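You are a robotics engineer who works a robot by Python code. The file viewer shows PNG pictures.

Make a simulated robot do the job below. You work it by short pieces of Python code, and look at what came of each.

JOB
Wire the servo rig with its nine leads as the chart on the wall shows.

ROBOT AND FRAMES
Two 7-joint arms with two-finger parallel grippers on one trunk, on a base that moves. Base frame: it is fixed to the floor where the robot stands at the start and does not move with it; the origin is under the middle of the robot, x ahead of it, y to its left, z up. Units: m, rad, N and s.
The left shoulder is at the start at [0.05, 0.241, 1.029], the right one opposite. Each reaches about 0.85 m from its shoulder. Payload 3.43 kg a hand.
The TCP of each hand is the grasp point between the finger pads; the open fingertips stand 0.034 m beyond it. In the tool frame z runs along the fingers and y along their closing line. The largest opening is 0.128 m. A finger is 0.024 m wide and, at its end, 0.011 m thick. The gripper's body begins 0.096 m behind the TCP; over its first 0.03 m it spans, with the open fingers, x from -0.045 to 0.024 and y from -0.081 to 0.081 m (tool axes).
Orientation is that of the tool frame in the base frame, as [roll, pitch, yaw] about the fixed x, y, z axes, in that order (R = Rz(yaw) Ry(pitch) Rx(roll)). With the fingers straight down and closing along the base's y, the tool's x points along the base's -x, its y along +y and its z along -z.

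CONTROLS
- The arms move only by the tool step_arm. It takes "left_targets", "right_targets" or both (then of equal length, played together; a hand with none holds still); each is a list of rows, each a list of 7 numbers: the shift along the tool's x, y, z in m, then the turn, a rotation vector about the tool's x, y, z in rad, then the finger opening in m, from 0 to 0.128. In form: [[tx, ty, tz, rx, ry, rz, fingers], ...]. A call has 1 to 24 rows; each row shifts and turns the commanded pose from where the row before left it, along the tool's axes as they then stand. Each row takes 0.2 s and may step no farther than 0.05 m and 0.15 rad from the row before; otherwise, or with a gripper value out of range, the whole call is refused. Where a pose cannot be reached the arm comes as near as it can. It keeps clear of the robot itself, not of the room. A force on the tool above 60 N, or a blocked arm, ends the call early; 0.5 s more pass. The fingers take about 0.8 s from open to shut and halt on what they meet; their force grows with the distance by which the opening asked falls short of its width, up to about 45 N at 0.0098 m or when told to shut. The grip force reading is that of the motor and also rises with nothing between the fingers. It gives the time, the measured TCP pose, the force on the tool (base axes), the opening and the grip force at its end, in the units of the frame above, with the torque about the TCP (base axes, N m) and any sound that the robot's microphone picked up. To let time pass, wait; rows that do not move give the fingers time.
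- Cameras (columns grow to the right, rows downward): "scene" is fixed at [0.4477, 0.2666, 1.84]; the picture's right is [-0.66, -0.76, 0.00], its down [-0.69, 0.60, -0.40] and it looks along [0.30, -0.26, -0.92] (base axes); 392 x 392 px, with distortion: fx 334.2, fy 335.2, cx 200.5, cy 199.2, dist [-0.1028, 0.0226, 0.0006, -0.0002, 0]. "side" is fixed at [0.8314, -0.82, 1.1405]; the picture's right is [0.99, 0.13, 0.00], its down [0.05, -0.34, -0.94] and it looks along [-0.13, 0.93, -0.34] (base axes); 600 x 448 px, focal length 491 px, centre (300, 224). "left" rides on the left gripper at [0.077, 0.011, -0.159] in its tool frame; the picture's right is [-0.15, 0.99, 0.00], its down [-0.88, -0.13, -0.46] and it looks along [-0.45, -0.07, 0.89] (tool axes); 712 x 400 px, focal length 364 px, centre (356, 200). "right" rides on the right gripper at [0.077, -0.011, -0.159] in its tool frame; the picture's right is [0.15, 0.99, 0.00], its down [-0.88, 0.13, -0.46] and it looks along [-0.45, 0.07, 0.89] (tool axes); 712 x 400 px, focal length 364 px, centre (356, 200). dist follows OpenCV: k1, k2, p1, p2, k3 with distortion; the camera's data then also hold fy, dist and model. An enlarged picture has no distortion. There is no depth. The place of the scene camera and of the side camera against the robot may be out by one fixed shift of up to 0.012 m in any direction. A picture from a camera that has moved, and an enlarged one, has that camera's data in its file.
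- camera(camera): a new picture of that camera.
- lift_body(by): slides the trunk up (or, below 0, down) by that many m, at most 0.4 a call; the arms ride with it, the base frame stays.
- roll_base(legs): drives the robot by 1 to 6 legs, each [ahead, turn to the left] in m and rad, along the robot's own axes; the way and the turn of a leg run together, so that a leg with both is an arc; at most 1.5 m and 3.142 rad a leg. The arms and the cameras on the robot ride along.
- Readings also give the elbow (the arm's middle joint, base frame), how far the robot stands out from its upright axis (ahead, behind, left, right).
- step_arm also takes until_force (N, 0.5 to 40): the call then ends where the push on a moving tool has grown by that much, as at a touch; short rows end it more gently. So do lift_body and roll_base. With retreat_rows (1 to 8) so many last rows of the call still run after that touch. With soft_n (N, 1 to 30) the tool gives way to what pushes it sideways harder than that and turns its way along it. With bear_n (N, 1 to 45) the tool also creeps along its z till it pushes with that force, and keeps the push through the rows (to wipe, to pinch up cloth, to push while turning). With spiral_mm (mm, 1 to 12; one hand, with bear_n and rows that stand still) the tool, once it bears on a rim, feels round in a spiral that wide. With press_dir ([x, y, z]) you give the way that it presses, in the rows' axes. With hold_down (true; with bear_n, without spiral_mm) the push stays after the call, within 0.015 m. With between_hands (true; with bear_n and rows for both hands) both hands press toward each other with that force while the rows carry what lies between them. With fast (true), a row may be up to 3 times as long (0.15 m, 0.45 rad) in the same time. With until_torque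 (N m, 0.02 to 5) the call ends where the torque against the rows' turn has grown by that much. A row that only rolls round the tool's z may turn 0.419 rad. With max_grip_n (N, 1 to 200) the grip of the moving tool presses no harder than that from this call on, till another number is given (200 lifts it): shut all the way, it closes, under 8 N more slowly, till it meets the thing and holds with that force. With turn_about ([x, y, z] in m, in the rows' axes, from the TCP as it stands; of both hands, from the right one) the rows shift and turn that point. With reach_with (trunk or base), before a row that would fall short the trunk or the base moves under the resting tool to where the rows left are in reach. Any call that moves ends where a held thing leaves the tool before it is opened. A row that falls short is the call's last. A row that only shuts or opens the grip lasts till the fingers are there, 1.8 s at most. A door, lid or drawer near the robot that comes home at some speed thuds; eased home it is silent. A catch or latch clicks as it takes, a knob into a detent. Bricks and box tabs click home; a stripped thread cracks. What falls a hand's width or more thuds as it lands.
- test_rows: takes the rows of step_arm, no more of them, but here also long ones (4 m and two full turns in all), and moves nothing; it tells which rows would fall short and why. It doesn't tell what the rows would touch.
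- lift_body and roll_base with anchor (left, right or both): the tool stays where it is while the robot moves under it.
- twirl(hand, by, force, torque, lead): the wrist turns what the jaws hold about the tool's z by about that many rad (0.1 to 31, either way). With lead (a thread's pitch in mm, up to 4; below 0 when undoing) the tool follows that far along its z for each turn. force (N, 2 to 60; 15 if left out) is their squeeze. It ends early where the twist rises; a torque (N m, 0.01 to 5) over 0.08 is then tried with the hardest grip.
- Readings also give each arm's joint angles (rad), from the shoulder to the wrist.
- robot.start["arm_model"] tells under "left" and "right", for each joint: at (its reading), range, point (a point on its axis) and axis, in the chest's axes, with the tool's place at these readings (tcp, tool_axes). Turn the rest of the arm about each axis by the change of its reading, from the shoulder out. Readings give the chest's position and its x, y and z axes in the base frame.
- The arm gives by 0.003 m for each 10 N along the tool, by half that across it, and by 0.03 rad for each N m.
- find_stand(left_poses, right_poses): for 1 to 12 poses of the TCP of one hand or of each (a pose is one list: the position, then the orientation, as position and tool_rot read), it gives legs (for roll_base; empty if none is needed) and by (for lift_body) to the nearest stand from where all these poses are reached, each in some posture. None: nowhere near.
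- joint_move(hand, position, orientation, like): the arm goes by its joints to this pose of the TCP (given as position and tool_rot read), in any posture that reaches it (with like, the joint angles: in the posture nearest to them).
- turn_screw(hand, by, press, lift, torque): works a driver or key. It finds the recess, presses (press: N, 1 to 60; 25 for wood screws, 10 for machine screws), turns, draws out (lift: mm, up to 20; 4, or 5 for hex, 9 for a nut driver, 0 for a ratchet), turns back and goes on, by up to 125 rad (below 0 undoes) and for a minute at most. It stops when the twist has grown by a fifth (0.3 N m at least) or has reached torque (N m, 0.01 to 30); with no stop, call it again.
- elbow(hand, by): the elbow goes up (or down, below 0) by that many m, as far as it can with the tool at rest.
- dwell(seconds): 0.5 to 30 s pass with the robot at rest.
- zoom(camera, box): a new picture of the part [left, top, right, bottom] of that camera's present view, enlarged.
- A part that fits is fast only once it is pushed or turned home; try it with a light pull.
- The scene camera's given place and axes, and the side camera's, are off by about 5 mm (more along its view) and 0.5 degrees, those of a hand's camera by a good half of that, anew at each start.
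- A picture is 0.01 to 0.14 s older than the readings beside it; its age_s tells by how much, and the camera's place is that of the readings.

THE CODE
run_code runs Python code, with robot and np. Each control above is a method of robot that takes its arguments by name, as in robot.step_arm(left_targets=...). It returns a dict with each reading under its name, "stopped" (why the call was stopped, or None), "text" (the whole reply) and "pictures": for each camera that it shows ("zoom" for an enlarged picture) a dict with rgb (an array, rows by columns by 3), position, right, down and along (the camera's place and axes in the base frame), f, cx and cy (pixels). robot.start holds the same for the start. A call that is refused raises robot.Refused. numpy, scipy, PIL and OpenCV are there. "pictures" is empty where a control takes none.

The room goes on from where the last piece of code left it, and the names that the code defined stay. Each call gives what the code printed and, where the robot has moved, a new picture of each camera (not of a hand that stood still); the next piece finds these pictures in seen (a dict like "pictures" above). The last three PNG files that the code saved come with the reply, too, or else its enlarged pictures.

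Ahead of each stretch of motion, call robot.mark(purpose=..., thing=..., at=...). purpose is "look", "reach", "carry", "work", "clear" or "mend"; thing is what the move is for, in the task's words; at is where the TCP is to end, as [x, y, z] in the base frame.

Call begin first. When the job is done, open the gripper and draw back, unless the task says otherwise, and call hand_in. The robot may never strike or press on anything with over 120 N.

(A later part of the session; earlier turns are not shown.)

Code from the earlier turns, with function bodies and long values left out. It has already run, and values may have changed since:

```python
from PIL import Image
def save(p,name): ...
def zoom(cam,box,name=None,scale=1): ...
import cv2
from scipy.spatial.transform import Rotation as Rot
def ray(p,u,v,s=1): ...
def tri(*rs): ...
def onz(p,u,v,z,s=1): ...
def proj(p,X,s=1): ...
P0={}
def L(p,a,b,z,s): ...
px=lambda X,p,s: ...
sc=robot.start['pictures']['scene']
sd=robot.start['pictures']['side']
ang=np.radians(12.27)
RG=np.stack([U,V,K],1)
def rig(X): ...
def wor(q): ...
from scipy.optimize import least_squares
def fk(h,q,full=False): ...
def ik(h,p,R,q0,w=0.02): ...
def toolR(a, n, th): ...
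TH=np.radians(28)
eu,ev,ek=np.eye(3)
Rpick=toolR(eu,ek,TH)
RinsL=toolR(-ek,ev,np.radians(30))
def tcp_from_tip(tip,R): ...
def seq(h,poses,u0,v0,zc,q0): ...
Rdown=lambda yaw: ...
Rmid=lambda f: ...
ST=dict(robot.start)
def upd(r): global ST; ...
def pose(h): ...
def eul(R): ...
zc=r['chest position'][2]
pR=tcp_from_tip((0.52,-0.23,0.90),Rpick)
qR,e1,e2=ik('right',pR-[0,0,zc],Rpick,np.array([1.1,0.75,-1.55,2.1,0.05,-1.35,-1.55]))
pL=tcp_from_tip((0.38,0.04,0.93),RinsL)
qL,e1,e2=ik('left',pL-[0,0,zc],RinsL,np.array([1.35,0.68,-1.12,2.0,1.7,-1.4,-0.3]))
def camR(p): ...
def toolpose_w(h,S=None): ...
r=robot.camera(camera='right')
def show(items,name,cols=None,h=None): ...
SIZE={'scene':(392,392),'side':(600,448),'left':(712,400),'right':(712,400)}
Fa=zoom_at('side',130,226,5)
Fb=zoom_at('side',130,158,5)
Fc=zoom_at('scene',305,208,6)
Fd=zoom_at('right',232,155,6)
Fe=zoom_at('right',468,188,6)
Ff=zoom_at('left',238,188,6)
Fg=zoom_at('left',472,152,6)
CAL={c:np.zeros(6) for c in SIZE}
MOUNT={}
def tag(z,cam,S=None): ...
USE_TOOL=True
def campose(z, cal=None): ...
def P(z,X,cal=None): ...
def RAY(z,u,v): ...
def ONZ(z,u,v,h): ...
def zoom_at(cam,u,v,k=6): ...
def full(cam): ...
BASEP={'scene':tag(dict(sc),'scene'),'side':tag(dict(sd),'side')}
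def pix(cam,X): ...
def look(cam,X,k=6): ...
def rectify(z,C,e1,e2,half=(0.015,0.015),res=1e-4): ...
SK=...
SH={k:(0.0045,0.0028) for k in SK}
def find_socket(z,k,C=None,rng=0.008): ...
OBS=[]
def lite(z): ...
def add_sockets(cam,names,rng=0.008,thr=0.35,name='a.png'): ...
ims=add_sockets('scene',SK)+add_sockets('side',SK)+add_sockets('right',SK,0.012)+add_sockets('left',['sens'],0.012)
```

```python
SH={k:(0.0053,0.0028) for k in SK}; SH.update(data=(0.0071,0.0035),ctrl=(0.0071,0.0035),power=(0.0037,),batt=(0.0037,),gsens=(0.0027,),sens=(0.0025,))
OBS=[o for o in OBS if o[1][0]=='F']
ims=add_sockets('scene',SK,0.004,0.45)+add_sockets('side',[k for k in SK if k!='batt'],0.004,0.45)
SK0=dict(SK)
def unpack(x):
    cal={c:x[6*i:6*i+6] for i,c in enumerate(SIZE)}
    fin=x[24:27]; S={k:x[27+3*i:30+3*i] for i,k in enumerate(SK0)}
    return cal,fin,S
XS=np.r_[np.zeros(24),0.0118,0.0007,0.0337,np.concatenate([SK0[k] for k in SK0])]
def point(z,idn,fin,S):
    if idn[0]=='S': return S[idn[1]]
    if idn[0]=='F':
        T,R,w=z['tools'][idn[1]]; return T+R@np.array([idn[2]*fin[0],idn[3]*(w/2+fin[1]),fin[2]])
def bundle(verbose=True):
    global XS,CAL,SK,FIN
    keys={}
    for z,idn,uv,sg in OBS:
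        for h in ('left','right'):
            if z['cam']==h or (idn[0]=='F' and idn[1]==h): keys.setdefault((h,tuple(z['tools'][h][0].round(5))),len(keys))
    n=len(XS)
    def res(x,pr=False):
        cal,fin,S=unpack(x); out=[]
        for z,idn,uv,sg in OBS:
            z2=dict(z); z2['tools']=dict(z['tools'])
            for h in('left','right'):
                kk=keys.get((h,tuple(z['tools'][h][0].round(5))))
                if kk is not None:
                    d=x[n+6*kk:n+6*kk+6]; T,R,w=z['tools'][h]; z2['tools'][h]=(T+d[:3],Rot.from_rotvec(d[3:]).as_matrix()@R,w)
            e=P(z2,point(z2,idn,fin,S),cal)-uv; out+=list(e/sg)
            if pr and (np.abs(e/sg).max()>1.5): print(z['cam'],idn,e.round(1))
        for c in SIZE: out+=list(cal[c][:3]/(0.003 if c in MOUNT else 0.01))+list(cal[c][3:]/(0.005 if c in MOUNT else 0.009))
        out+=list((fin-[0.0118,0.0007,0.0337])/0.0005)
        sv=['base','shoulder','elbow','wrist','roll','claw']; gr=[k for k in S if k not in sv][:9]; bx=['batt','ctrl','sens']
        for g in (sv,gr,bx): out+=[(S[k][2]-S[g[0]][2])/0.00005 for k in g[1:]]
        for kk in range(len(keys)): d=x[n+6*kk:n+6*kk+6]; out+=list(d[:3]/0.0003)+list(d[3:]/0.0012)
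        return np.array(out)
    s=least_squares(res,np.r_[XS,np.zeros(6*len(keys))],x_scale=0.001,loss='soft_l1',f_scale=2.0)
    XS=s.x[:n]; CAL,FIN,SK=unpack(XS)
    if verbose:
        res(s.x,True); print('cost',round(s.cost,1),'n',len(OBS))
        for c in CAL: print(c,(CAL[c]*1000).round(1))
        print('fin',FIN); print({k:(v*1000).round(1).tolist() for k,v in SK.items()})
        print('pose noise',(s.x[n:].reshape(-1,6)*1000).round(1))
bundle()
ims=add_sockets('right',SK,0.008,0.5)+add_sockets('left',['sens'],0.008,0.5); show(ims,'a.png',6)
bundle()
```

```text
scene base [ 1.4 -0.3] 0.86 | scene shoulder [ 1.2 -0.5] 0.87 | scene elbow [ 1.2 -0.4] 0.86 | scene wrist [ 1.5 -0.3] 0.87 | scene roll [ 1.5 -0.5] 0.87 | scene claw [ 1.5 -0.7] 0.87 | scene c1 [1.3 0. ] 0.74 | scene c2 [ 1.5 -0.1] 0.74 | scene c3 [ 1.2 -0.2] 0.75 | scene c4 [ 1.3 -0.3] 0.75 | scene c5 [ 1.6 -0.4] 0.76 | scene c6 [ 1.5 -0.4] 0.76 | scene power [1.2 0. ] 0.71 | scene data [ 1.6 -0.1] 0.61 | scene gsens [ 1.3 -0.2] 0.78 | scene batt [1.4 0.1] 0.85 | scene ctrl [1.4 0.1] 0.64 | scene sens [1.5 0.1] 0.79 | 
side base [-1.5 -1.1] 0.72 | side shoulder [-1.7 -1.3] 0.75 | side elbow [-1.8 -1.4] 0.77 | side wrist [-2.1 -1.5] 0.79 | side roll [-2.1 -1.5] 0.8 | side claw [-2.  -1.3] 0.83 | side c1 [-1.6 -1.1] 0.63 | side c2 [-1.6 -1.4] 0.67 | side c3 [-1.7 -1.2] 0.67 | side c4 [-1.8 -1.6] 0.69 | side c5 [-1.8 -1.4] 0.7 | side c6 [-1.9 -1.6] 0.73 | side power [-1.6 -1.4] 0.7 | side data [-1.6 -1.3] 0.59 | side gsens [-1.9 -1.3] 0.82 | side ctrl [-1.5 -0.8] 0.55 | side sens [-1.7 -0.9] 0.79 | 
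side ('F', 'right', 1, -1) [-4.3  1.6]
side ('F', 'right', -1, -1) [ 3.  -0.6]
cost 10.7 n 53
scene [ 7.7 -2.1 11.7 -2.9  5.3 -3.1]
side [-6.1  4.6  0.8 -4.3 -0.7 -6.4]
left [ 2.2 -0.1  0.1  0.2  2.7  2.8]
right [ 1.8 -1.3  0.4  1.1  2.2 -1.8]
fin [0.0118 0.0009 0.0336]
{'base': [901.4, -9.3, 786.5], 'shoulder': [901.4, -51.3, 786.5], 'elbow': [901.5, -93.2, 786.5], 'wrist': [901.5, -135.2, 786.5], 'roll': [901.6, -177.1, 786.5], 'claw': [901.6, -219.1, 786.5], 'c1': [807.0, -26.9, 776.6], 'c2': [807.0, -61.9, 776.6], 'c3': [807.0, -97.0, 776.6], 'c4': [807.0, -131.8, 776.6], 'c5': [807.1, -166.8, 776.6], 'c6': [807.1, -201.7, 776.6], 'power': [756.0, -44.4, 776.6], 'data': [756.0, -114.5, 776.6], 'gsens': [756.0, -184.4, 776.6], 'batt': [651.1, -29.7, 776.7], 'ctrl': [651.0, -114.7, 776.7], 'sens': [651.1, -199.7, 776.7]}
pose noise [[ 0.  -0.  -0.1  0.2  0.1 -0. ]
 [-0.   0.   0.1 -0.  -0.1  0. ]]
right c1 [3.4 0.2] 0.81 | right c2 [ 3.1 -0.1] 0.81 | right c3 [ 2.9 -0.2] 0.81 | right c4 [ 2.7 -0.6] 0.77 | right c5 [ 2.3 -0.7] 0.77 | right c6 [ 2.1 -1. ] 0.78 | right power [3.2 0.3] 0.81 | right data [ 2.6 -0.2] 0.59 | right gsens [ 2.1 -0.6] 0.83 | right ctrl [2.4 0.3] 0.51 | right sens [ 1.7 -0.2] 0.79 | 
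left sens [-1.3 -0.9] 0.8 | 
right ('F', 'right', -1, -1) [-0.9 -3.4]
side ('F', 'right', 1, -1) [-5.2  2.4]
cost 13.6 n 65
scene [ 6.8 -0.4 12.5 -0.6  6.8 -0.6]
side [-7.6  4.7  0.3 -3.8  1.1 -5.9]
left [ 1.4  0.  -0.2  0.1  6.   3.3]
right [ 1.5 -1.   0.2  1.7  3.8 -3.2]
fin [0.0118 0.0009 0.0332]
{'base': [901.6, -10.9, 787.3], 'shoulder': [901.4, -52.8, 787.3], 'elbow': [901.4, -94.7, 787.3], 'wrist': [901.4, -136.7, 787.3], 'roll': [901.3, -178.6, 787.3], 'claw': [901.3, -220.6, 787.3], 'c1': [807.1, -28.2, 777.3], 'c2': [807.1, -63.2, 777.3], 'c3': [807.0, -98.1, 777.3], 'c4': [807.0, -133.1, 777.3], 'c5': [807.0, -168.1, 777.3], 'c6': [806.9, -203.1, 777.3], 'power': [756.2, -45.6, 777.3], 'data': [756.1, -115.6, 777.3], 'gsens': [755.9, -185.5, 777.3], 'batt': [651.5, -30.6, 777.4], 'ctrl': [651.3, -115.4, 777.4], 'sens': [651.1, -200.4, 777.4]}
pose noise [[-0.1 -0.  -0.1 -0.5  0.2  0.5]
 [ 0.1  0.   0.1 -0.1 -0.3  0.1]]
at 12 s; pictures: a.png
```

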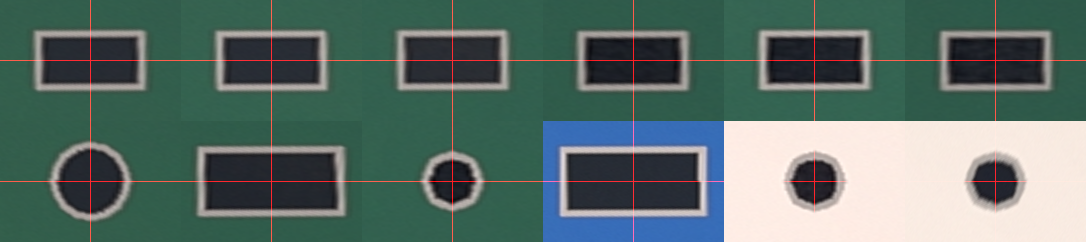

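```python
print(onz(sc,290,90,0),onz(sc,390,143,0))
robot.mark(purpose='reach',thing='first orange lead',at=wor([0.83,-0.27,0.92]).tolist())
r=upd(robot.roll_base(legs=[[0.345,float(ang)]])); print(r['text'])
print(pose('right'),pose('left'),rig(r['chest position']))
```

```text
[ 1.2715 -1.2936  0.    ] [ 0.5251 -1.4889  0.    ]
t: 14.7
left_position: [0.7016, 0.1758, 0.9595]
left_tool_rot: [3.14, 0.522, 1.789]
left_force: [-0.1, -0.2, 0.3]
left_wrist_torque: [-0.01, 0.0, 0.0]
left_grip_width: 0.1281
left_grasp_force: 0.0
left_joint angles: [1.321, 0.754, -1.091, 2.091, 1.7, -1.421, -0.264]
left_elbow: [0.5219, 0.5287, 1.058]
right_position: [0.8713, -0.0804, 0.9162]
right_tool_rot: [3.134, -1.088, 0.228]
right_force: [0.3, 0.6, -0.1]
right_wrist_torque: [0.03, 0.02, 0.01]
right_grip_width: 0.128
right_grasp_force: 0.0
right_joint angles: [1.14, 1.14, -1.478, 2.445, 0.143, -1.311, -1.651]
right_elbow: [0.6343, -0.4246, 1.049]
trunk travel left (down, up): [-0.28, 0.121]
robot x, y, heading: [0.3423, 0.0396, 0.217]
stands out: [0.526, 0.28, 0.509, 0.572]
chest position: [0.3426, 0.0374, 1.1085]
chest axes: [[0.9762, 0.2171, -0.0002], [-0.2171, 0.9762, 0.0], [0.0002, 0.0001, 1.0]]
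(array([ 0.8343, -0.2637,  0.9162]), array([[ 0.4642,  0.0071,  0.8857],
       [ 0.0064, -1.    ,  0.0047],
       [ 0.8857,  0.0035, -0.4642]])) (array([0.7229, 0.0227, 0.9595]), array([[-0.0035,  1.    ,  0.0036],
       [ 0.8668,  0.0048, -0.4986],
       [-0.4986,  0.0014, -0.8668]])) [ 0.3427 -0.0363  1.1085]
at 15 s; pictures: scene, right, left, side
```

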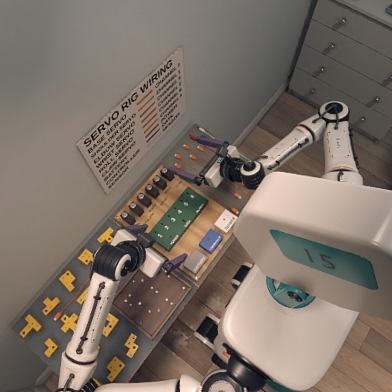

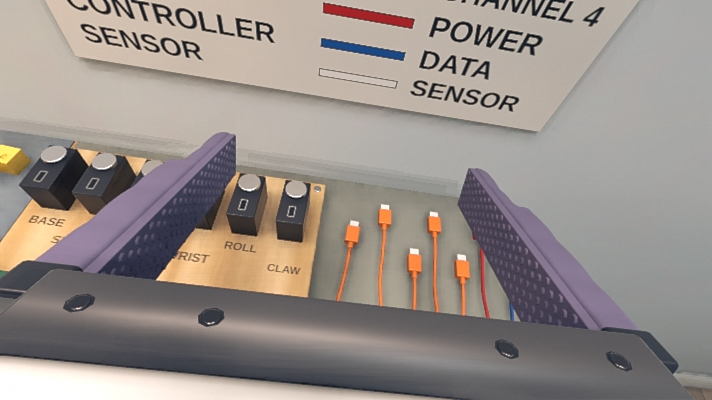

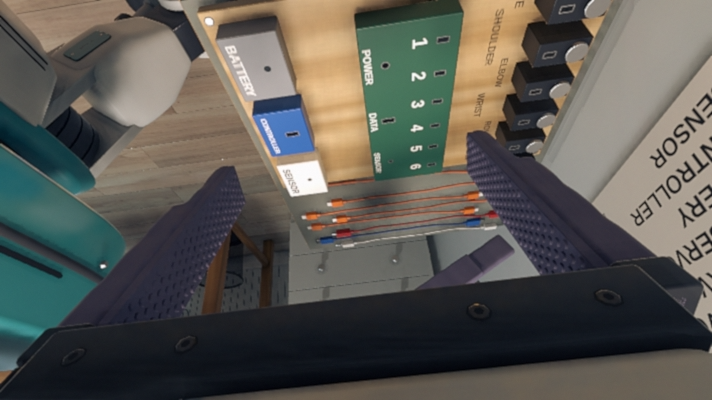

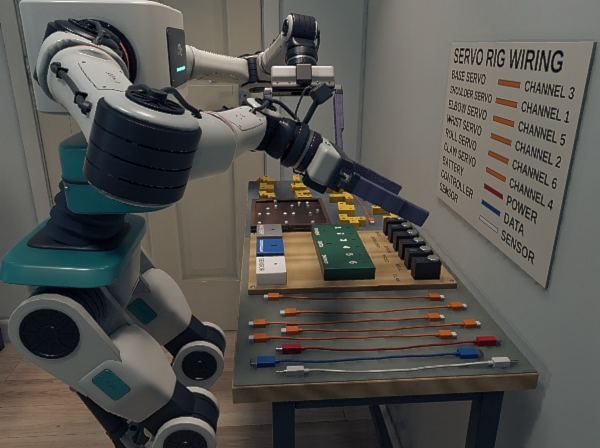

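```python
ims=add_sockets('right',['base','shoulder','roll','claw'],0.006,0.5)+add_sockets('left',['batt','ctrl','sens','power','data','gsens','c1','c2','c3','c4','c5','c6','base','shoulder','elbow','wrist'],0.006,0.5)
bundle()
Z1=look('right',[0.911,-0.279,0.745]); Z2=look('side',[0.911,-0.279,0.745]); Z3=look('right',SK['claw']+[0.01,0,0]); Z4=look('left',SK['shoulder']+[0.01,0,0])
def up(z,s=2): return np.array(Image.fromarray(z['rgb'] if isinstance(z,dict) else z).resize((int((z['rgb'] if isinstance(z,dict) else z).shape[1]*s),int((z['rgb'] if isinstance(z,dict) else z).shape[0]*s)),Image.LANCZOS))
save(up(Z1),'a.png'); save(up(Z2),'b.png'); show([Z3,Z4],'c.png')
```

```text
right base [ 2.5 -1.1] 0.83 | right shoulder [ 2.5 -1.1] 0.83 | right roll [ 2.3 -1.1] 0.82 | right claw [ 2.2 -1.1] 0.83 | 
left batt [2.7 0. ] 0.32 | left ctrl [2.6 0.2] 0.42 | left sens [2.7 0.7] 0.8 | left power [ 2.7 -0.5] 0.67 | left data [ 2.6 -0.2] 0.5 | left gsens [2.5 0. ] 0.81 | left c1 [ 2.8 -0.5] 0.74 | left c2 [ 2.7 -0.5] 0.73 | left c3 [ 2.7 -0.5] 0.75 | left c4 [ 2.6 -0.4] 0.76 | left c5 [ 2.5 -0.4] 0.69 | left c6 [ 2.5 -0.2] 0.77 | left base [ 2.9 -0.8] 0.83 | left shoulder [ 2.9 -0.8] 0.84 | left elbow [ 2.8 -0.8] 0.85 | left wrist [ 2.6 -0.7] 0.86 | 
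side ('F', 'right', 1, -1) [-5.5  2.1]
cost 19.0 n 82
scene [ 7.5 -0.4  9.3  0.6  5.4  2.4]
side [-7.8  4.6 -4.2 -4.3  3.3 -5.4]
left [ 1.7  0.  -1.6 -0.6  5.   2.7]
right [ 0.8 -0.7 -1.   2.4  6.5 -2. ]
fin [0.0119 0.0012 0.033 ]
{'base': [904.5, -11.3, 786.9], 'shoulder': [904.3, -53.4, 786.9], 'elbow': [904.2, -95.5, 786.9], 'wrist': [904.0, -137.6, 786.9], 'roll': [903.9, -179.6, 786.9], 'claw': [903.7, -221.8, 786.9], 'c1': [809.6, -28.5, 776.8], 'c2': [809.5, -63.6, 776.8], 'c3': [809.3, -98.7, 776.8], 'c4': [809.2, -133.8, 776.8], 'c5': [809.1, -168.9, 776.8], 'c6': [809.0, -204.0, 776.8], 'power': [758.4, -45.9, 776.8], 'data': [758.1, -116.1, 776.8], 'gsens': [757.8, -186.2, 776.8], 'batt': [653.3, -30.5, 776.8], 'ctrl': [652.8, -115.5, 776.9], 'sens': [652.5, -200.8, 776.8]}
pose noise [[-0.  -0.2 -0.2 -0.2  0.1 -0.7]
 [ 0.4  0.1  0.2  0.  -0.6  0.4]
 [-0.  -0.1  0.1 -0.2 -0.   0.5]
 [-0.3  0.2 -0.  -0.1  0.7 -0.3]]
at 15 s; pictures: a.png, b.png, c.png
```

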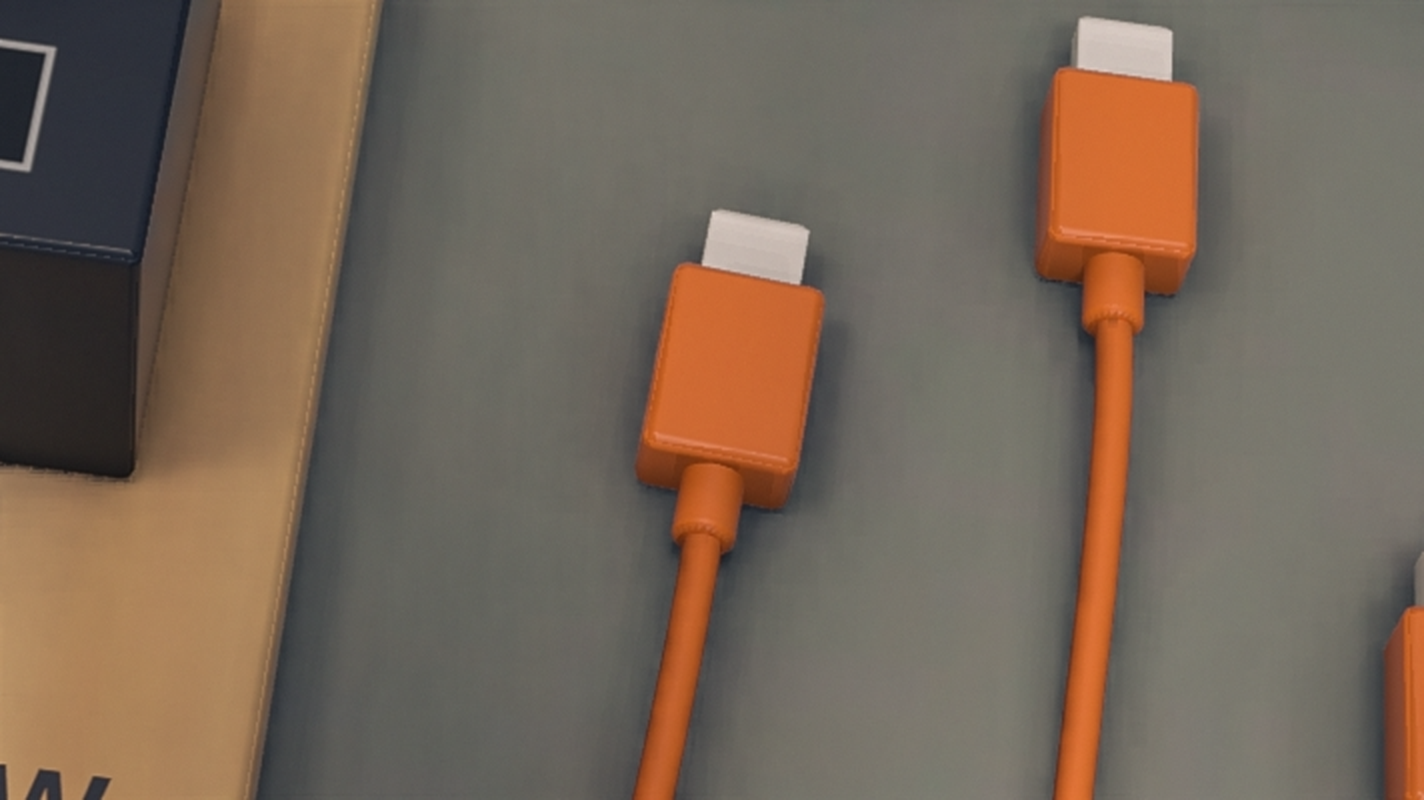

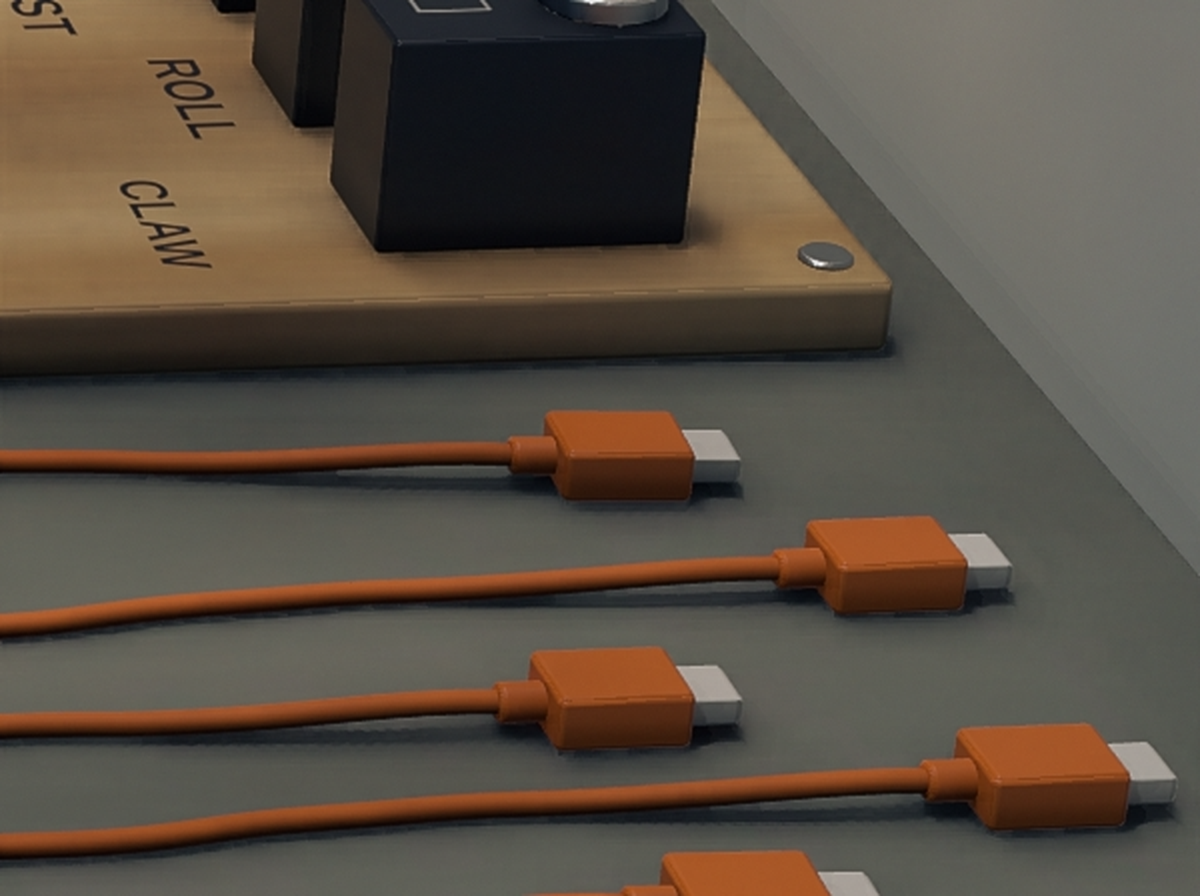

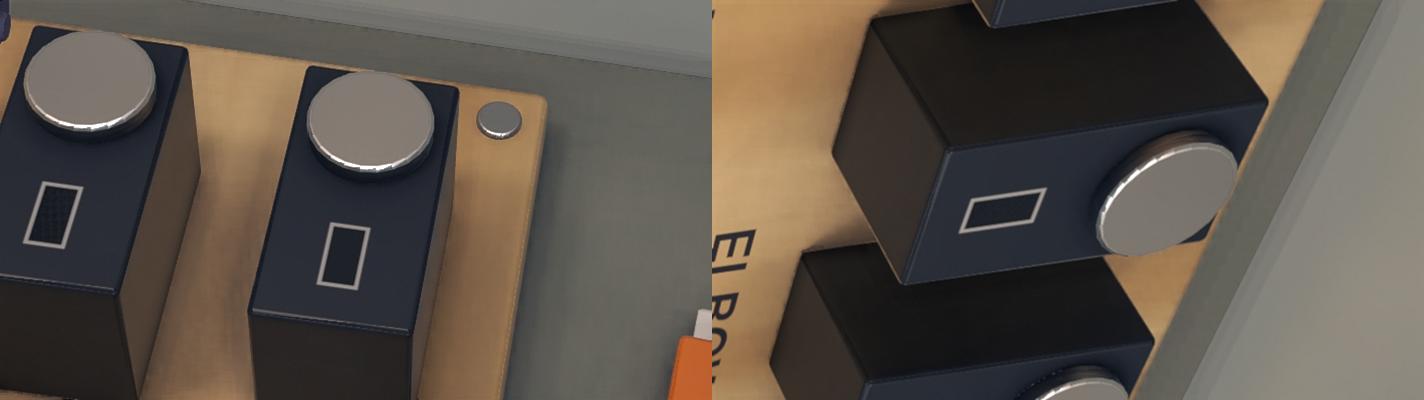

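```python
import itertools
# plug frame: x = axis to the tip, y = width, z = normal; origin = middle of the body's front face
DIM={'o':dict(L=.017,W=.012,T=.008,bl=.0075,bw=.0083,bt=.0036,ch=.0005,round=False),
     'blue':dict(L=.022,W=.016,T=.008,bl=.009,bw=.012,bt=.0045,ch=.001,round=False),
     'red':dict(L=.025,W=.011,T=.011,bl=.0095,bw=.0055,bt=.0055,ch=.001,round=True),
     'white':dict(L=.021,W=.0095,T=.0095,bl=.014,bw=.0035,bt=.0035,ch=.0008,round=True)}
_dirs=np.array([d for d in itertools.product((0,1),repeat=3) if any(d)],float); _dirs/=np.linalg.norm(_dirs,axis=1)[:,None]
def parts(D):
    r=0.0009; b=[]
    for s in itertools.product((-1,1),repeat=3):
        s=np.array(s); c=s*(np.array([D['L'],D['W'],D['T']])/2-r)-[D['L']/2,0,0]; b+=list(c+_dirs*s*r)
    t=np.linspace(0,2*np.pi,16,endpoint=False); c=D['ch']
    if D['round']: ring=lambda x,e:[(x,(D['bw']/2-e)*np.cos(a),(D['bw']/2-e)*np.sin(a)) for a in t]
    else: ring=lambda x,e:[(x,sy*(D['bw']/2-e),sz*(D['bt']/2-e)) for sy in(-1,1) for sz in(-1,1)]
    bl=ring(0,0)+ring(D['bl']-1.5*c,0)+ring(D['bl'],c)
    bo=[(x,.0025*np.cos(a),.0025*np.sin(a)) for a in t for x in(-D['L'],-D['L']-.006)]
    return [np.array(b),np.array(bl),np.array(bo)]
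def member(kind,rgb):
    r,g,b=[rgb[...,i].astype(float) for i in range(3)]; s=r+g+b+12
    if kind=='o': v=((r-b)/s-0.33)/0.04
    elif kind=='red': v=((r-g)/s-0.35)/0.05
    elif kind=='blue': v=((b-r)/s-0.25)/0.05
    else: return None
    return 1/(1+np.exp(-v))
def hitbox(o,X,T,R,lo,hi,eps=0.0004):
    o2=(o-T)@R; X2=(X-T)@R; d=X2-o2; L=np.linalg.norm(d,axis=1,keepdims=True); d=d/L
    with np.errstate(all='ignore'): t1=(np.array(lo)-o2)/d; t2=(np.array(hi)-o2)/d
    tn=np.minimum(t1,t2).max(1); tf=np.maximum(t1,t2).min(1)
    return (tn<tf)&(tn<L[:,0]-eps)&(tf>0)
def finger_boxes(z,m=0.0006):
    out=[]
    for h,(T,R,w) in z['tools'].items():
        for s in(-1,1):
            for (za,zb,th,xw) in((-0.004,0.034,0.012,0.012),(-0.1,-0.004,0.018,0.0135)):
                ys=sorted([s*(w/2+0.0012-m),s*(w/2+th+m)]); out.append((T,R,(-xw-m,ys[0],za),(xw+m,ys[1],zb+m)))
        out.append((T,R,(-0.045,-0.07,-0.17),(0.024,0.07,-0.096)))
    return out
def outline(z,D,T,R,step=4):
    ps=parts(D); o,_=campose(z); res=[]
    polys=[]
    for p in ps:
        uv=P(z,T+p@R.T).astype(np.float32); idx=cv2.convexHull(uv,returnPoints=False)[:,0]; polys.append((uv,idx))
    for pi in(0,1):
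        uv,idx=polys[pi]; cen=uv[idx].mean(0); I=[];N=[]
        for a,b in zip(idx,np.roll(idx,-1)):
            e=uv[b]-uv[a]; l=np.linalg.norm(e)
            if l<3: continue
            n=np.array([e[1],-e[0]])/l; n*=np.sign(n@(uv[a]-cen)); k=max(1,int(l/step))
            for s in (np.arange(k)+.5)/k: I.append((a,b,s));N.append(n)
        if not I: continue
        I=np.array(I);N=np.array(N); a=I[:,0].astype(int);b=I[:,1].astype(int);s=I[:,2:]
        X=T+(ps[pi][a]*(1-s)+ps[pi][b]*s)@R.T; q=P(z,X); ok=np.ones(len(X),bool)
        for fb in finger_boxes(z): ok&=~hitbox(o,X,*fb)
        for pj in range(3):
            if pj!=pi:
                poly=polys[pj][0][polys[pj][1]]; d=np.array([cv2.pointPolygonTest(poly,(float(u),float(v)),True) for u,v in q])
                if pj==2: ok&=d<-2
                elif pi==0: ok&=~((d>-1)&hitbox(o,X,T,R,ps[1].min(0)-2e-4,ps[1].max(0)+2e-4,0))
                else: ok&=~((d>-2)&hitbox(o,X,T,R,ps[0].min(0)-2e-4,ps[0].max(0)+2e-4,-3e-4))
        H,W=z['rgb'].shape[:2]; ok&=(q[:,0]>3)&(q[:,0]<W-3)&(q[:,1]>3)&(q[:,1]<H-3)
        res.append((pi,a[ok],b[ok],s[ok],N[ok],q[ok]))
    return res
def fitplug(zs,kind,T,R,sig=(.01,.01,.01,.2,.2,.2),free=(),ranges=(25,14,8,5,3,3),blade=True,D=None,shift=0.5):
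    D=dict(D or DIM[kind]); T0,R0=np.array(T,float),np.array(R,float); nz=len(zs)
    x=np.r_[np.zeros(6),[D[k] for k in free],np.zeros(2*nz)]; nf=len(free)
    pre=[(cv2.GaussianBlur(z['rgb'].astype(np.float32),(0,0),0.8),member(kind,z['rgb'])) for z in zs]
    def get(x):
        D2=dict(D); D2.update(zip(free,x[6:6+nf])); return D2,T0+R0@x[:3],R0@Rot.from_rotvec(x[3:6]).as_matrix()
    for it,rg in enumerate(ranges):
        D2,T,R=get(x); M=[]
        for zi,(z,(im,mem)) in enumerate(zip(zs,pre)):
            for pi,a,b,s,N,q in outline(z,D2,T,R):
                if len(q)==0 or (pi==1 and (not blade or (rg>8 and mem is not None))): continue
                q=q+x[6+nf+2*zi:8+nf+2*zi]
                t=np.arange(-rg,rg+.01,0.25); pts=q[:,None]+N[:,None]*t[None,:,None]-0.5
                sm=lambda A,d: cv2.remap(A.astype(np.float32),(pts[...,0]+N[:,None,0]*d).astype(np.float32),(pts[...,1]+N[:,None,1]*d).astype(np.float32),cv2.INTER_LINEAR,borderMode=cv2.BORDER_REPLICATE)
                g=np.linalg.norm(sm(im,-.8)-sm(im,.8),axis=-1)
                if pi==0 and mem is not None: g=g*np.clip(sm(mem,-2.5)-sm(mem,2.5),0,1)
                g=g*np.exp(-(t/rg)**2/2); j=g.argmax(1); w=np.clip(g.max(1)/15,0,1)*(g.max(1)>4)*(j>0)*(j<len(t)-1)
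                M.append((zi,pi,a,b,s,N,q+N*t[j][:,None],w))
        def f(x):
            D2,T,R=get(x); ps=parts(D2); out=[]
            for zi,pi,a,b,s,N,m,w in M:
                out.append(((P(zs[zi],T+(ps[pi][a]*(1-s)+ps[pi][b]*s)@R.T)+x[6+nf+2*zi:8+nf+2*zi]-m)*N).sum(1)*w)
            return np.concatenate(out)
        sc_=max(0.6,rg/4)
        def ff(x):
            e=f(x); e=np.sign(e)*np.sqrt(np.log1p((e/sc_)**2))*sc_
            return np.r_[e/2,x[:6]/np.array(sig),(x[6:6+nf]-[D[k] for k in free])/0.002,x[6+nf:]/(shift if rg<=8 else 0.05)]
        x=least_squares(ff,x,x_scale=np.r_[[1e-4]*3,[1e-2]*3,[1e-4]*nf,[1]*(2*nz)],max_nfev=12).x
    D2,T,R=get(x); e=f(x); w=np.concatenate([m[-1] for m in M])
    return T,R,dict(rms=round(float(np.sqrt(np.mean(e[w>0]**2))),2),n=int((w>0).sum()),of=len(w),shift=x[6+nf:].round(1).tolist(),**{k:round(D2[k]*1000,2) for k in free})
def overlay(z,kind,T,R,half=(90,90),s=2.5,D=None,extra=(),cen=None):
    D=D or DIM[kind]; c=P(z,T-R[:,0]*0.005 if cen is None else cen); 
    Mx=np.array([[s,0,(half[0]-c[0])*s+(s-1)/2],[0,s,(half[1]-c[1])*s+(s-1)/2]])
    im=cv2.warpAffine(z['rgb'],Mx,(int(2*half[0]*s),int(2*half[1]*s)),flags=cv2.INTER_CUBIC)
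    tr=lambda q:(q-c+half)*s-0.5
    for pi,a,b,ss,N,q in outline(z,D,T,R,3):
        for u,v in tr(q): cv2.circle(im,(int(round(u)),int(round(v))),1,(0,255,0) if pi==0 else (255,0,255),-1)
    for X in extra:
        cv2.polylines(im,[np.round(tr(P(z,np.array(X)))).astype(np.int32)],True,(0,255,255),1)
    return im
def ypr(R,R0=np.eye(3)): return np.degrees(Rot.from_matrix(R0.T@R).as_rotvec()).round(1)
T0=ONZ(Z1,375,138,0.747)-[0,0,0.004]
T,R,info=fitplug([Z1,Z2],'o',T0,np.eye(3),free=('L','W','T','bl','bw','bt'),shift=0.01); print(T0,T,ypr(R),info)
D=dict(DIM['o']); D.update({k:info[k]/1000 for k in('L','W','T','bl','bw','bt')})
show([overlay(z,'o',T,R,D=D,s=3) for z in(Z1,Z2)],'a.png')
T0=ONZ(Z1,563,38,0.747)-[0,0,0.004]
T2,R2,info=fitplug([Z1,Z2],'o',T0,np.eye(3),free=('L','W','T','bl','bw','bt'),shift=0.01); print(T0,T2,ypr(R2),info)
print('horn',tri(RAY(Z3,370,118),RAY(Z2,305,-8)))
for hz in (0.790,0.791,0.792): print(ONZ(Z3,370,118,hz)-SK['claw'],ONZ(Z4,1168-712,199,hz)-SK['shoulder'],ONZ(Z3,366,166,hz)-SK['claw'])
print([ONZ(Z3,*p,SK['claw'][2])-SK['claw'] for p in((251,309),(413,335),(458,87))])
```

```text
[ 0.9222 -0.2811  0.743 ] [ 0.9218 -0.2812  0.7446] [ 0.2 -0.1 -4.2] {'rms': 0.25, 'n': 160, 'of': 160, 'shift': [-0.0, 0.0, 0.0, -0.0], 'L': np.float64(17.81), 'W': np.float64(12.8), 'T': np.float64(7.68), 'bl': np.float64(7.05), 'bw': np.float64(8.4), 'bt': np.float64(3.52)}
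[ 0.9478 -0.3126  0.743 ] [ 0.9469 -0.3129  0.7449] [0.6 0.3 0.7] {'rms': 0.6, 'n': 149, 'of': 153, 'shift': [-0.0, 0.0, 0.0, -0.0], 'L': np.float64(17.55), 'W': np.float64(11.73), 'T': np.float64(8.16), 'bl': np.float64(7.18), 'bw': np.float64(7.89), 'bt': np.float64(3.7)}
horn (array([ 0.9276, -0.2215,  0.7891]), [0.0001, 0.0001])
[0.0231 0.0001 0.0031] [ 0.0233 -0.      0.0031] [ 0.0142 -0.0008  0.0031]
[0.0224 0.     0.0041] [0.0226 0.0008 0.0041] [ 0.0135 -0.0009  0.0041]
[ 0.0216 -0.0001  0.0051] [0.0219 0.0017 0.0051] [ 0.0128 -0.001   0.0051]
[array([-0.0111,  0.0114,  0.    ]), array([-0.0118, -0.0119,  0.    ]), array([ 0.0336, -0.0118,  0.    ])]
at 15 s; pictures: a.png
```

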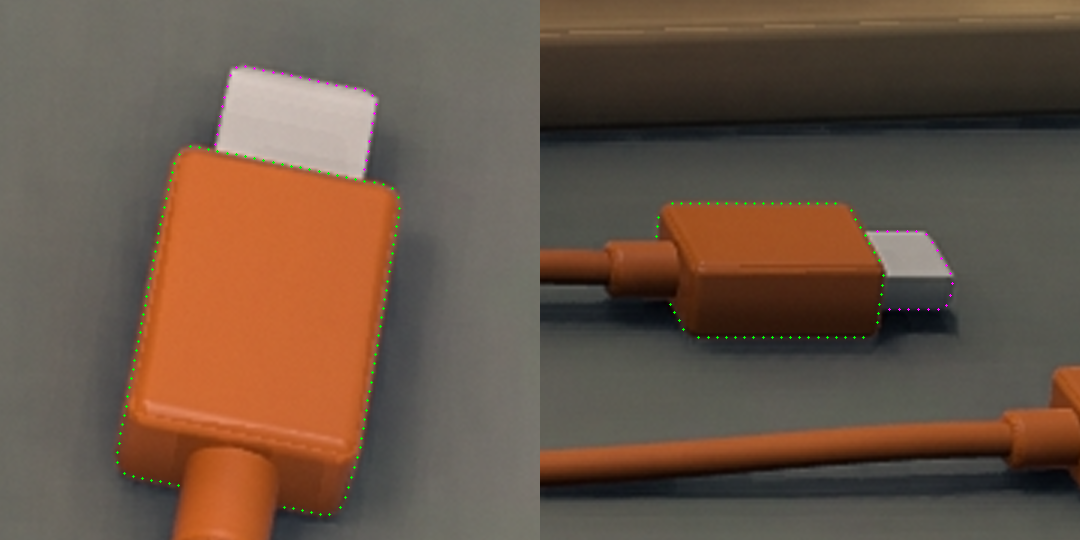

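```python
from scipy.interpolate import PchipInterpolator
DIM['o'].update(L=.0177,W=.0127,T=.0076,bl=.007,bw=.0083,bt=.0035)
ZT=0.7408
GR={'left':0.128,'right':0.128}
def plan(h,wps,vmax=0.04,wmax=0.14):
    T0,R0=pose(h); Ts=[T0]+[np.array(w[0],float) for w in wps]; Rs=[R0]+[w[1] for w in wps]
    qs=[Rot.from_matrix(R).as_quat() for R in Rs]
    for i in range(1,len(qs)):
        if qs[i]@qs[i-1]<0: qs[i]=-qs[i]
    gs=[GR[h]]
    for w in wps: gs.append(w[2] if len(w)>2 and w[2] is not None else gs[-1])
    s=[0]
    for i in range(1,len(Ts)):
        d=np.linalg.norm(Ts[i]-Ts[i-1]); a=np.linalg.norm(Rot.from_matrix(Rs[i-1].T@Rs[i]).as_rotvec())
        v=wps[i-1][3] if len(wps[i-1])>3 else vmax
        s.append(s[-1]+max(d/v,a/wmax,0.3))
    f=PchipInterpolator(s,np.c_[Ts,qs,gs]) if len(s)>2 else (lambda x: np.c_[Ts,qs,gs][0]+np.outer(x/s[1],np.diff(np.c_[Ts,qs,gs],axis=0)[0]))
    return f,s[-1]
def rows_of(f,S,n,delay=0):
    m=n-delay; w=np.ones(m)
    if m>=4: w[0]=w[-1]=0.55
    x=np.r_[np.zeros(delay+1),np.cumsum(w)/w.sum()*S]; x=np.minimum(x,S); Y=f(x); rows=[]
    for a,b in zip(Y[:-1],Y[1:]):
        Ra=Rot.from_quat(a[3:7]); Rb=Rot.from_quat(b[3:7])
        rows.append(np.r_[Ra.inv().apply(b[:3]-a[:3]),(Ra.inv()*Rb).as_rotvec(),np.clip(b[7],0,0.128)])
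    return np.array(rows),Y
def make(left=None,right=None,n=None,delay={}):
    pl={h:plan(h,w) for h,w in(('left',left),('right',right)) if w}
    n=n or int(max(np.ceil(S+(0.9 if S>3 else 0))+delay.get(h,0) for h,(f,S) in pl.items()))
    while True:
        out={h:rows_of(f,S,n,delay.get(h,0)) for h,(f,S) in pl.items()}
        if all(np.linalg.norm(r[:,:3],axis=1).max()<0.0495 and np.linalg.norm(r[:,3:6],axis=1).max()<0.1485 for r,_ in out.values()): return out
        n+=1
def brief(r,hs=('left','right')):
    print('t',r['t'],'stopped:',r['stopped'])
    for h in hs:
        T,R=pose(h); print(' ',h,'tcp',T.round(4),'F',rig(r[h+'_force']).round(1),'M',rig(r[h+'_wrist_torque']).round(2),'w',r[h+'_grip_width'],'gf',r[h+'_grasp_force'],'q',np.round(r[h+'_joint angles'],2))
    known=('t:','left_','right_','trunk','robot x','stands','chest')
    ex=[l for l in r['text'].split('\n') if not l.startswith(known)]
    if ex: print('  ',ex)
def go(left=None,right=None,n=None,delay={},hold=0,test=False,**kw):
    out=make(left,right,n,delay); rows={h:r.tolist()+[[0]*6+[float(r[-1,6])]]*hold for h,(r,_) in out.items()}
    N=len(next(iter(rows.values()))); k=int(np.ceil(N/24)); cuts=np.linspace(0,N,k+1).round().astype(int)
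    if test:
        print(N,'rows'); print(robot.test_rows(**{h+'_targets':r[:24] for h,r in rows.items()})['text']); return out
    for a,b in zip(cuts[:-1],cuts[1:]):
        r=upd(robot.step_arm(**{h+'_targets':rr[a:b] for h,rr in rows.items()},**kw))
        for h in rows: GR[h]=rows[h][b-1][6]
        if r['stopped']: break
    brief(r,list(rows))
    for h,w in(('left',left),('right',right)):
        if w: T,R=pose(h); print('  ',h,N,'rows; err mm',((T-w[-1][0])*1000).round(1),'deg',np.degrees(Rot.from_matrix(R@w[-1][1].T).as_rotvec()).round(2))
    return r
def grasp_pose(Tp,Rp,th,a2,n2,nsign=1):
    # C2 = finger end corner on the camera side, at a2 along the plug axis and n2 off it
    a=Rp[:,0]; n=Rp[:,2]*nsign; R=toolR(a,n,th)
    return Tp+a*a2+n*n2-R[:,0]*0.012-R[:,2]*0.034,R
def table_grasp(Tp,Rp,kind,a2,clr=0.0006,th=TH):
    yaw=np.arctan2(Rp[1,0],Rp[0,0]); Rp=Rot.from_euler('z',yaw).as_matrix()
    return grasp_pose(Tp,Rp,th,a2,-DIM[kind]['T']/2+clr+0.024*np.cos(th))
def mark(p,thing,T): robot.mark(purpose=p,thing=thing,at=wor(T).round(4).tolist())
Tp,Rp,info=fitplug([Z1,Z2],'o',T,R,shift=0.01); print(Tp,ypr(Rp),info)
print(fitplug([Z1,Z2],'o',T2,R2,shift=0.01))
Tg,Rg=table_grasp(Tp,Rp,'o',0.001); print(Tg)
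pre=Tg+[-0.008,0,0.015]
wp=[(Tg+[-0.035,0.003,0.085],Rg,0.03,0.02),(pre,Rg,0.024,0.025)]
mark('reach','first orange lead',Tg)
r=go(right=wp)
Z1=look('right',Tp); Z2=look('side',Tp); show([Z1,Z2],'a.png')
```

```text
[ 0.9218 -0.2812  0.7446] [ 1.1 -0.4 -4.2] {'rms': 0.32, 'n': 159, 'of': 159, 'shift': [-0.0, 0.0, 0.0, -0.0]}
(array([ 0.9472, -0.3126,  0.7448]), array([[ 1.    , -0.    , -0.007 ],
       [-0.    ,  1.    , -0.0052],
       [ 0.007 ,  0.0052,  1.    ]]), {'rms': 0.59, 'n': 142, 'of': 155, 'shift': [-0.0, 0.0, 0.0, -0.0]})
[ 0.8872 -0.2786  0.768 ]
t 16.8 stopped: None
  right tcp [ 0.8771 -0.2795  0.7824] F [-0.3 -0.3  0. ] M [0.01 0.02 0.03] w 0.0242 gf 0.1 q [ 0.91  0.96 -1.57  2.05 -0.19 -1.16 -1.44]
   ["right joints allow a turn about the tool's z of: [5.411, -2.094]"]
   right 8 rows; err mm [-2.1 -0.9 -0.6] deg [ 0.13  0.11 -0.14]
at 17 s; pictures: scene, right, side, a.png
```

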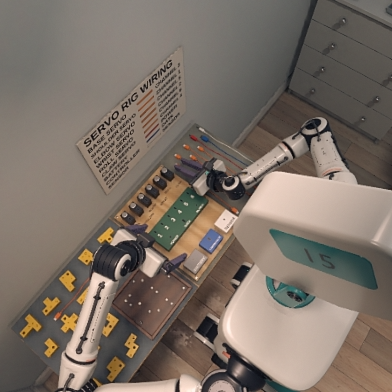

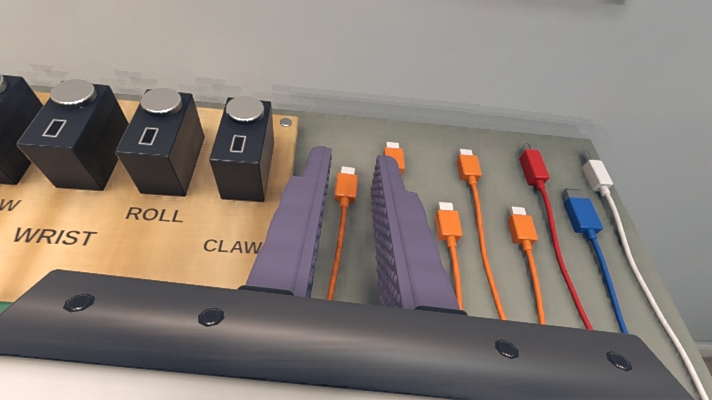

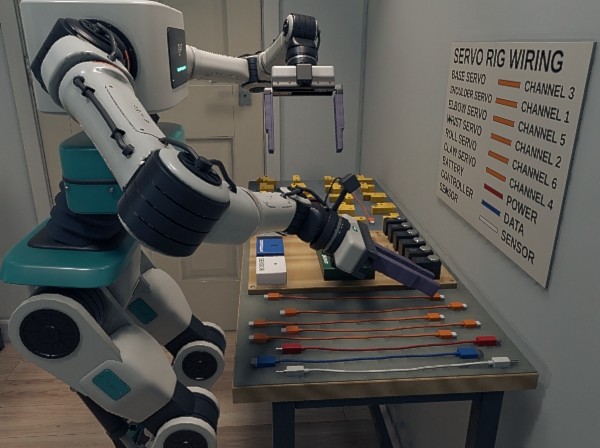

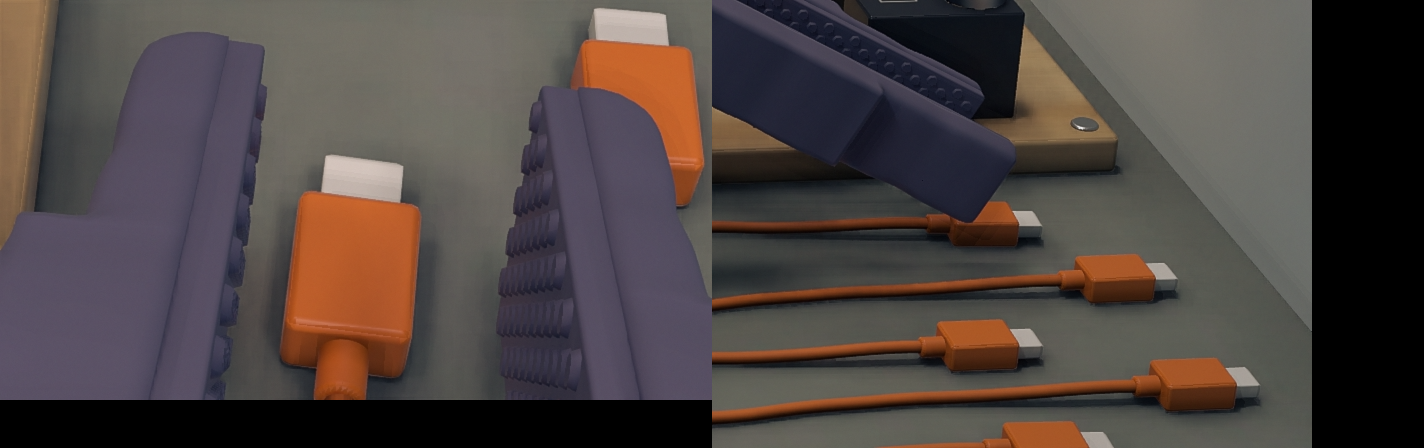

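```python
ims=add_sockets('right',['wrist','roll','claw'],0.004,0.5)
OBS.append((lite(Z1),('F','right',1,-1),np.array([265,45.]),2.0)); OBS.append((lite(Z1),('F','right',1,1),np.array([541,87.]),2.0))
bundle(False); print(CAL,SK['claw'],FIN)
Tp,Rp,info=fitplug([Z1,Z2],'o',Tp,Rp,shift=0.01); print(Tp,ypr(Rp),info)
FAR={'o1':(Tp,Rp)}
fr=full('right'); ims=[]
for k,kind,uv in [('o2','o',(394,148)),('o3','o',(447,210)),('o4','o',(467,155)),('o5','o',(520,214)),('red','red',(528,150)),('blue','blue',(577,198)),('white','white',(592,160))]:
    T0=ONZ(fr,*uv,ZT+DIM[kind]['T'])-[0,0,DIM[kind]['T']/2]
    zs=[look('right',T0-[0.008,0,0]),look('side',T0)]
    free=('L','W','T','bl','bw','bt') if kind=='blue' else (('L','W','T','bl') if kind!='o' else ())
    T,R,info=fitplug(zs,kind,T0,np.eye(3),free=free,shift=0.01,ranges=(25,18,14,10,8,5,3,3))
    for f_ in free: DIM[kind][f_]=float(info[f_])/1000
    FAR[k]=(T,R); print(k,T0,T,ypr(R),info)
    ims+=[overlay(zs[0],kind,T,R,half=(160,160),s=0.9),overlay(zs[1],kind,T,R,half=(100,100),s=1.44)]
show(ims[:8],'a.png',4); show(ims[8:],'b.png',4)
```

```text
right wrist [-2.1 -0.3] 0.83 | right roll [-2.1 -0.3] 0.82 | right claw [-2.1 -0.3] 0.84 | 
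{'scene': array([ 0.0074, -0.0012,  0.0111, -0.0003,  0.0059,  0.0023]), 'side': array([-0.008 ,  0.0048, -0.0031, -0.0045,  0.0031, -0.0041]), 'left': array([ 0.0017, -0.    , -0.0007, -0.0006,  0.0046,  0.0024]), 'right': array([ 0.001 , -0.0012, -0.0003,  0.0001,  0.006 , -0.002 ])} [ 0.903  -0.2221  0.7864] [0.0118 0.0009 0.033 ]
[ 0.9196 -0.2815  0.7444] [ 1.7 -0.2 -4.2] {'rms': 0.59, 'n': 184, 'of': 197, 'shift': [-0.0, -0.0, 0.0, 0.0]}
o2 [ 0.9442 -0.3127  0.7446] [ 0.9451 -0.3128  0.7442] [0.3 0.3 0.3] {'rms': 0.53, 'n': 140, 'of': 156, 'shift': [-0.0, 0.0, 0.0, -0.0]}
o3 [ 0.8966 -0.3425  0.7446] [ 0.8972 -0.3435  0.7444] [ 0.6 -0.   0.2] {'rms': 0.69, 'n': 183, 'of': 196, 'shift': [-0.0, 0.0, 0.0, 0.0]}
o4 [ 0.9435 -0.3642  0.7446] [ 0.9445 -0.3657  0.7442] [ 0.1  0.3 -0.1] {'rms': 0.56, 'n': 190, 'of': 212, 'shift': [-0.0, 0.0, 0.0, 0.0]}
o5 [ 0.8973 -0.3902  0.7446] [ 0.8974 -0.3917  0.7444] [-0.8  0.  -2. ] {'rms': 0.69, 'n': 223, 'of': 242, 'shift': [-0.0, -0.0, 0.0, 0.0]}
red [ 0.9501 -0.4092  0.7463] [ 0.9521 -0.4137  0.7458] [-0.8  0.1  0.2] {'rms': 0.43, 'n': 227, 'of': 254, 'shift': [0.0, -0.0, -0.0, 0.0], 'L': np.float64(25.47), 'W': np.float64(10.62), 'T': np.float64(10.68), 'bl': np.float64(9.14)}
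blue [ 0.9129 -0.4347  0.7448] [ 0.9141 -0.4378  0.7442] [-0.7  0.4 -0.5] {'rms': 0.55, 'n': 286, 'of': 316, 'shift': [-0.0, 0.0, 0.0, -0.0], 'L': np.float64(23.67), 'W': np.float64(15.62), 'T': np.float64(7.82), 'bl': np.float64(9.33), 'bw': np.float64(12.57), 'bt': np.float64(3.93)}
white [ 0.9473 -0.4586  0.7455] [ 0.9481 -0.4619  0.7452] [ 0.1  0.2 -0.2] {'rms': 0.47, 'n': 235, 'of': 258, 'shift': [0.0, 0.0, 0.0, -0.0], 'L': np.float64(21.83), 'W': np.float64(9.93), 'T': np.float64(9.82), 'bl': np.float64(13.72)}
at 17 s; pictures: a.png, b.png
```

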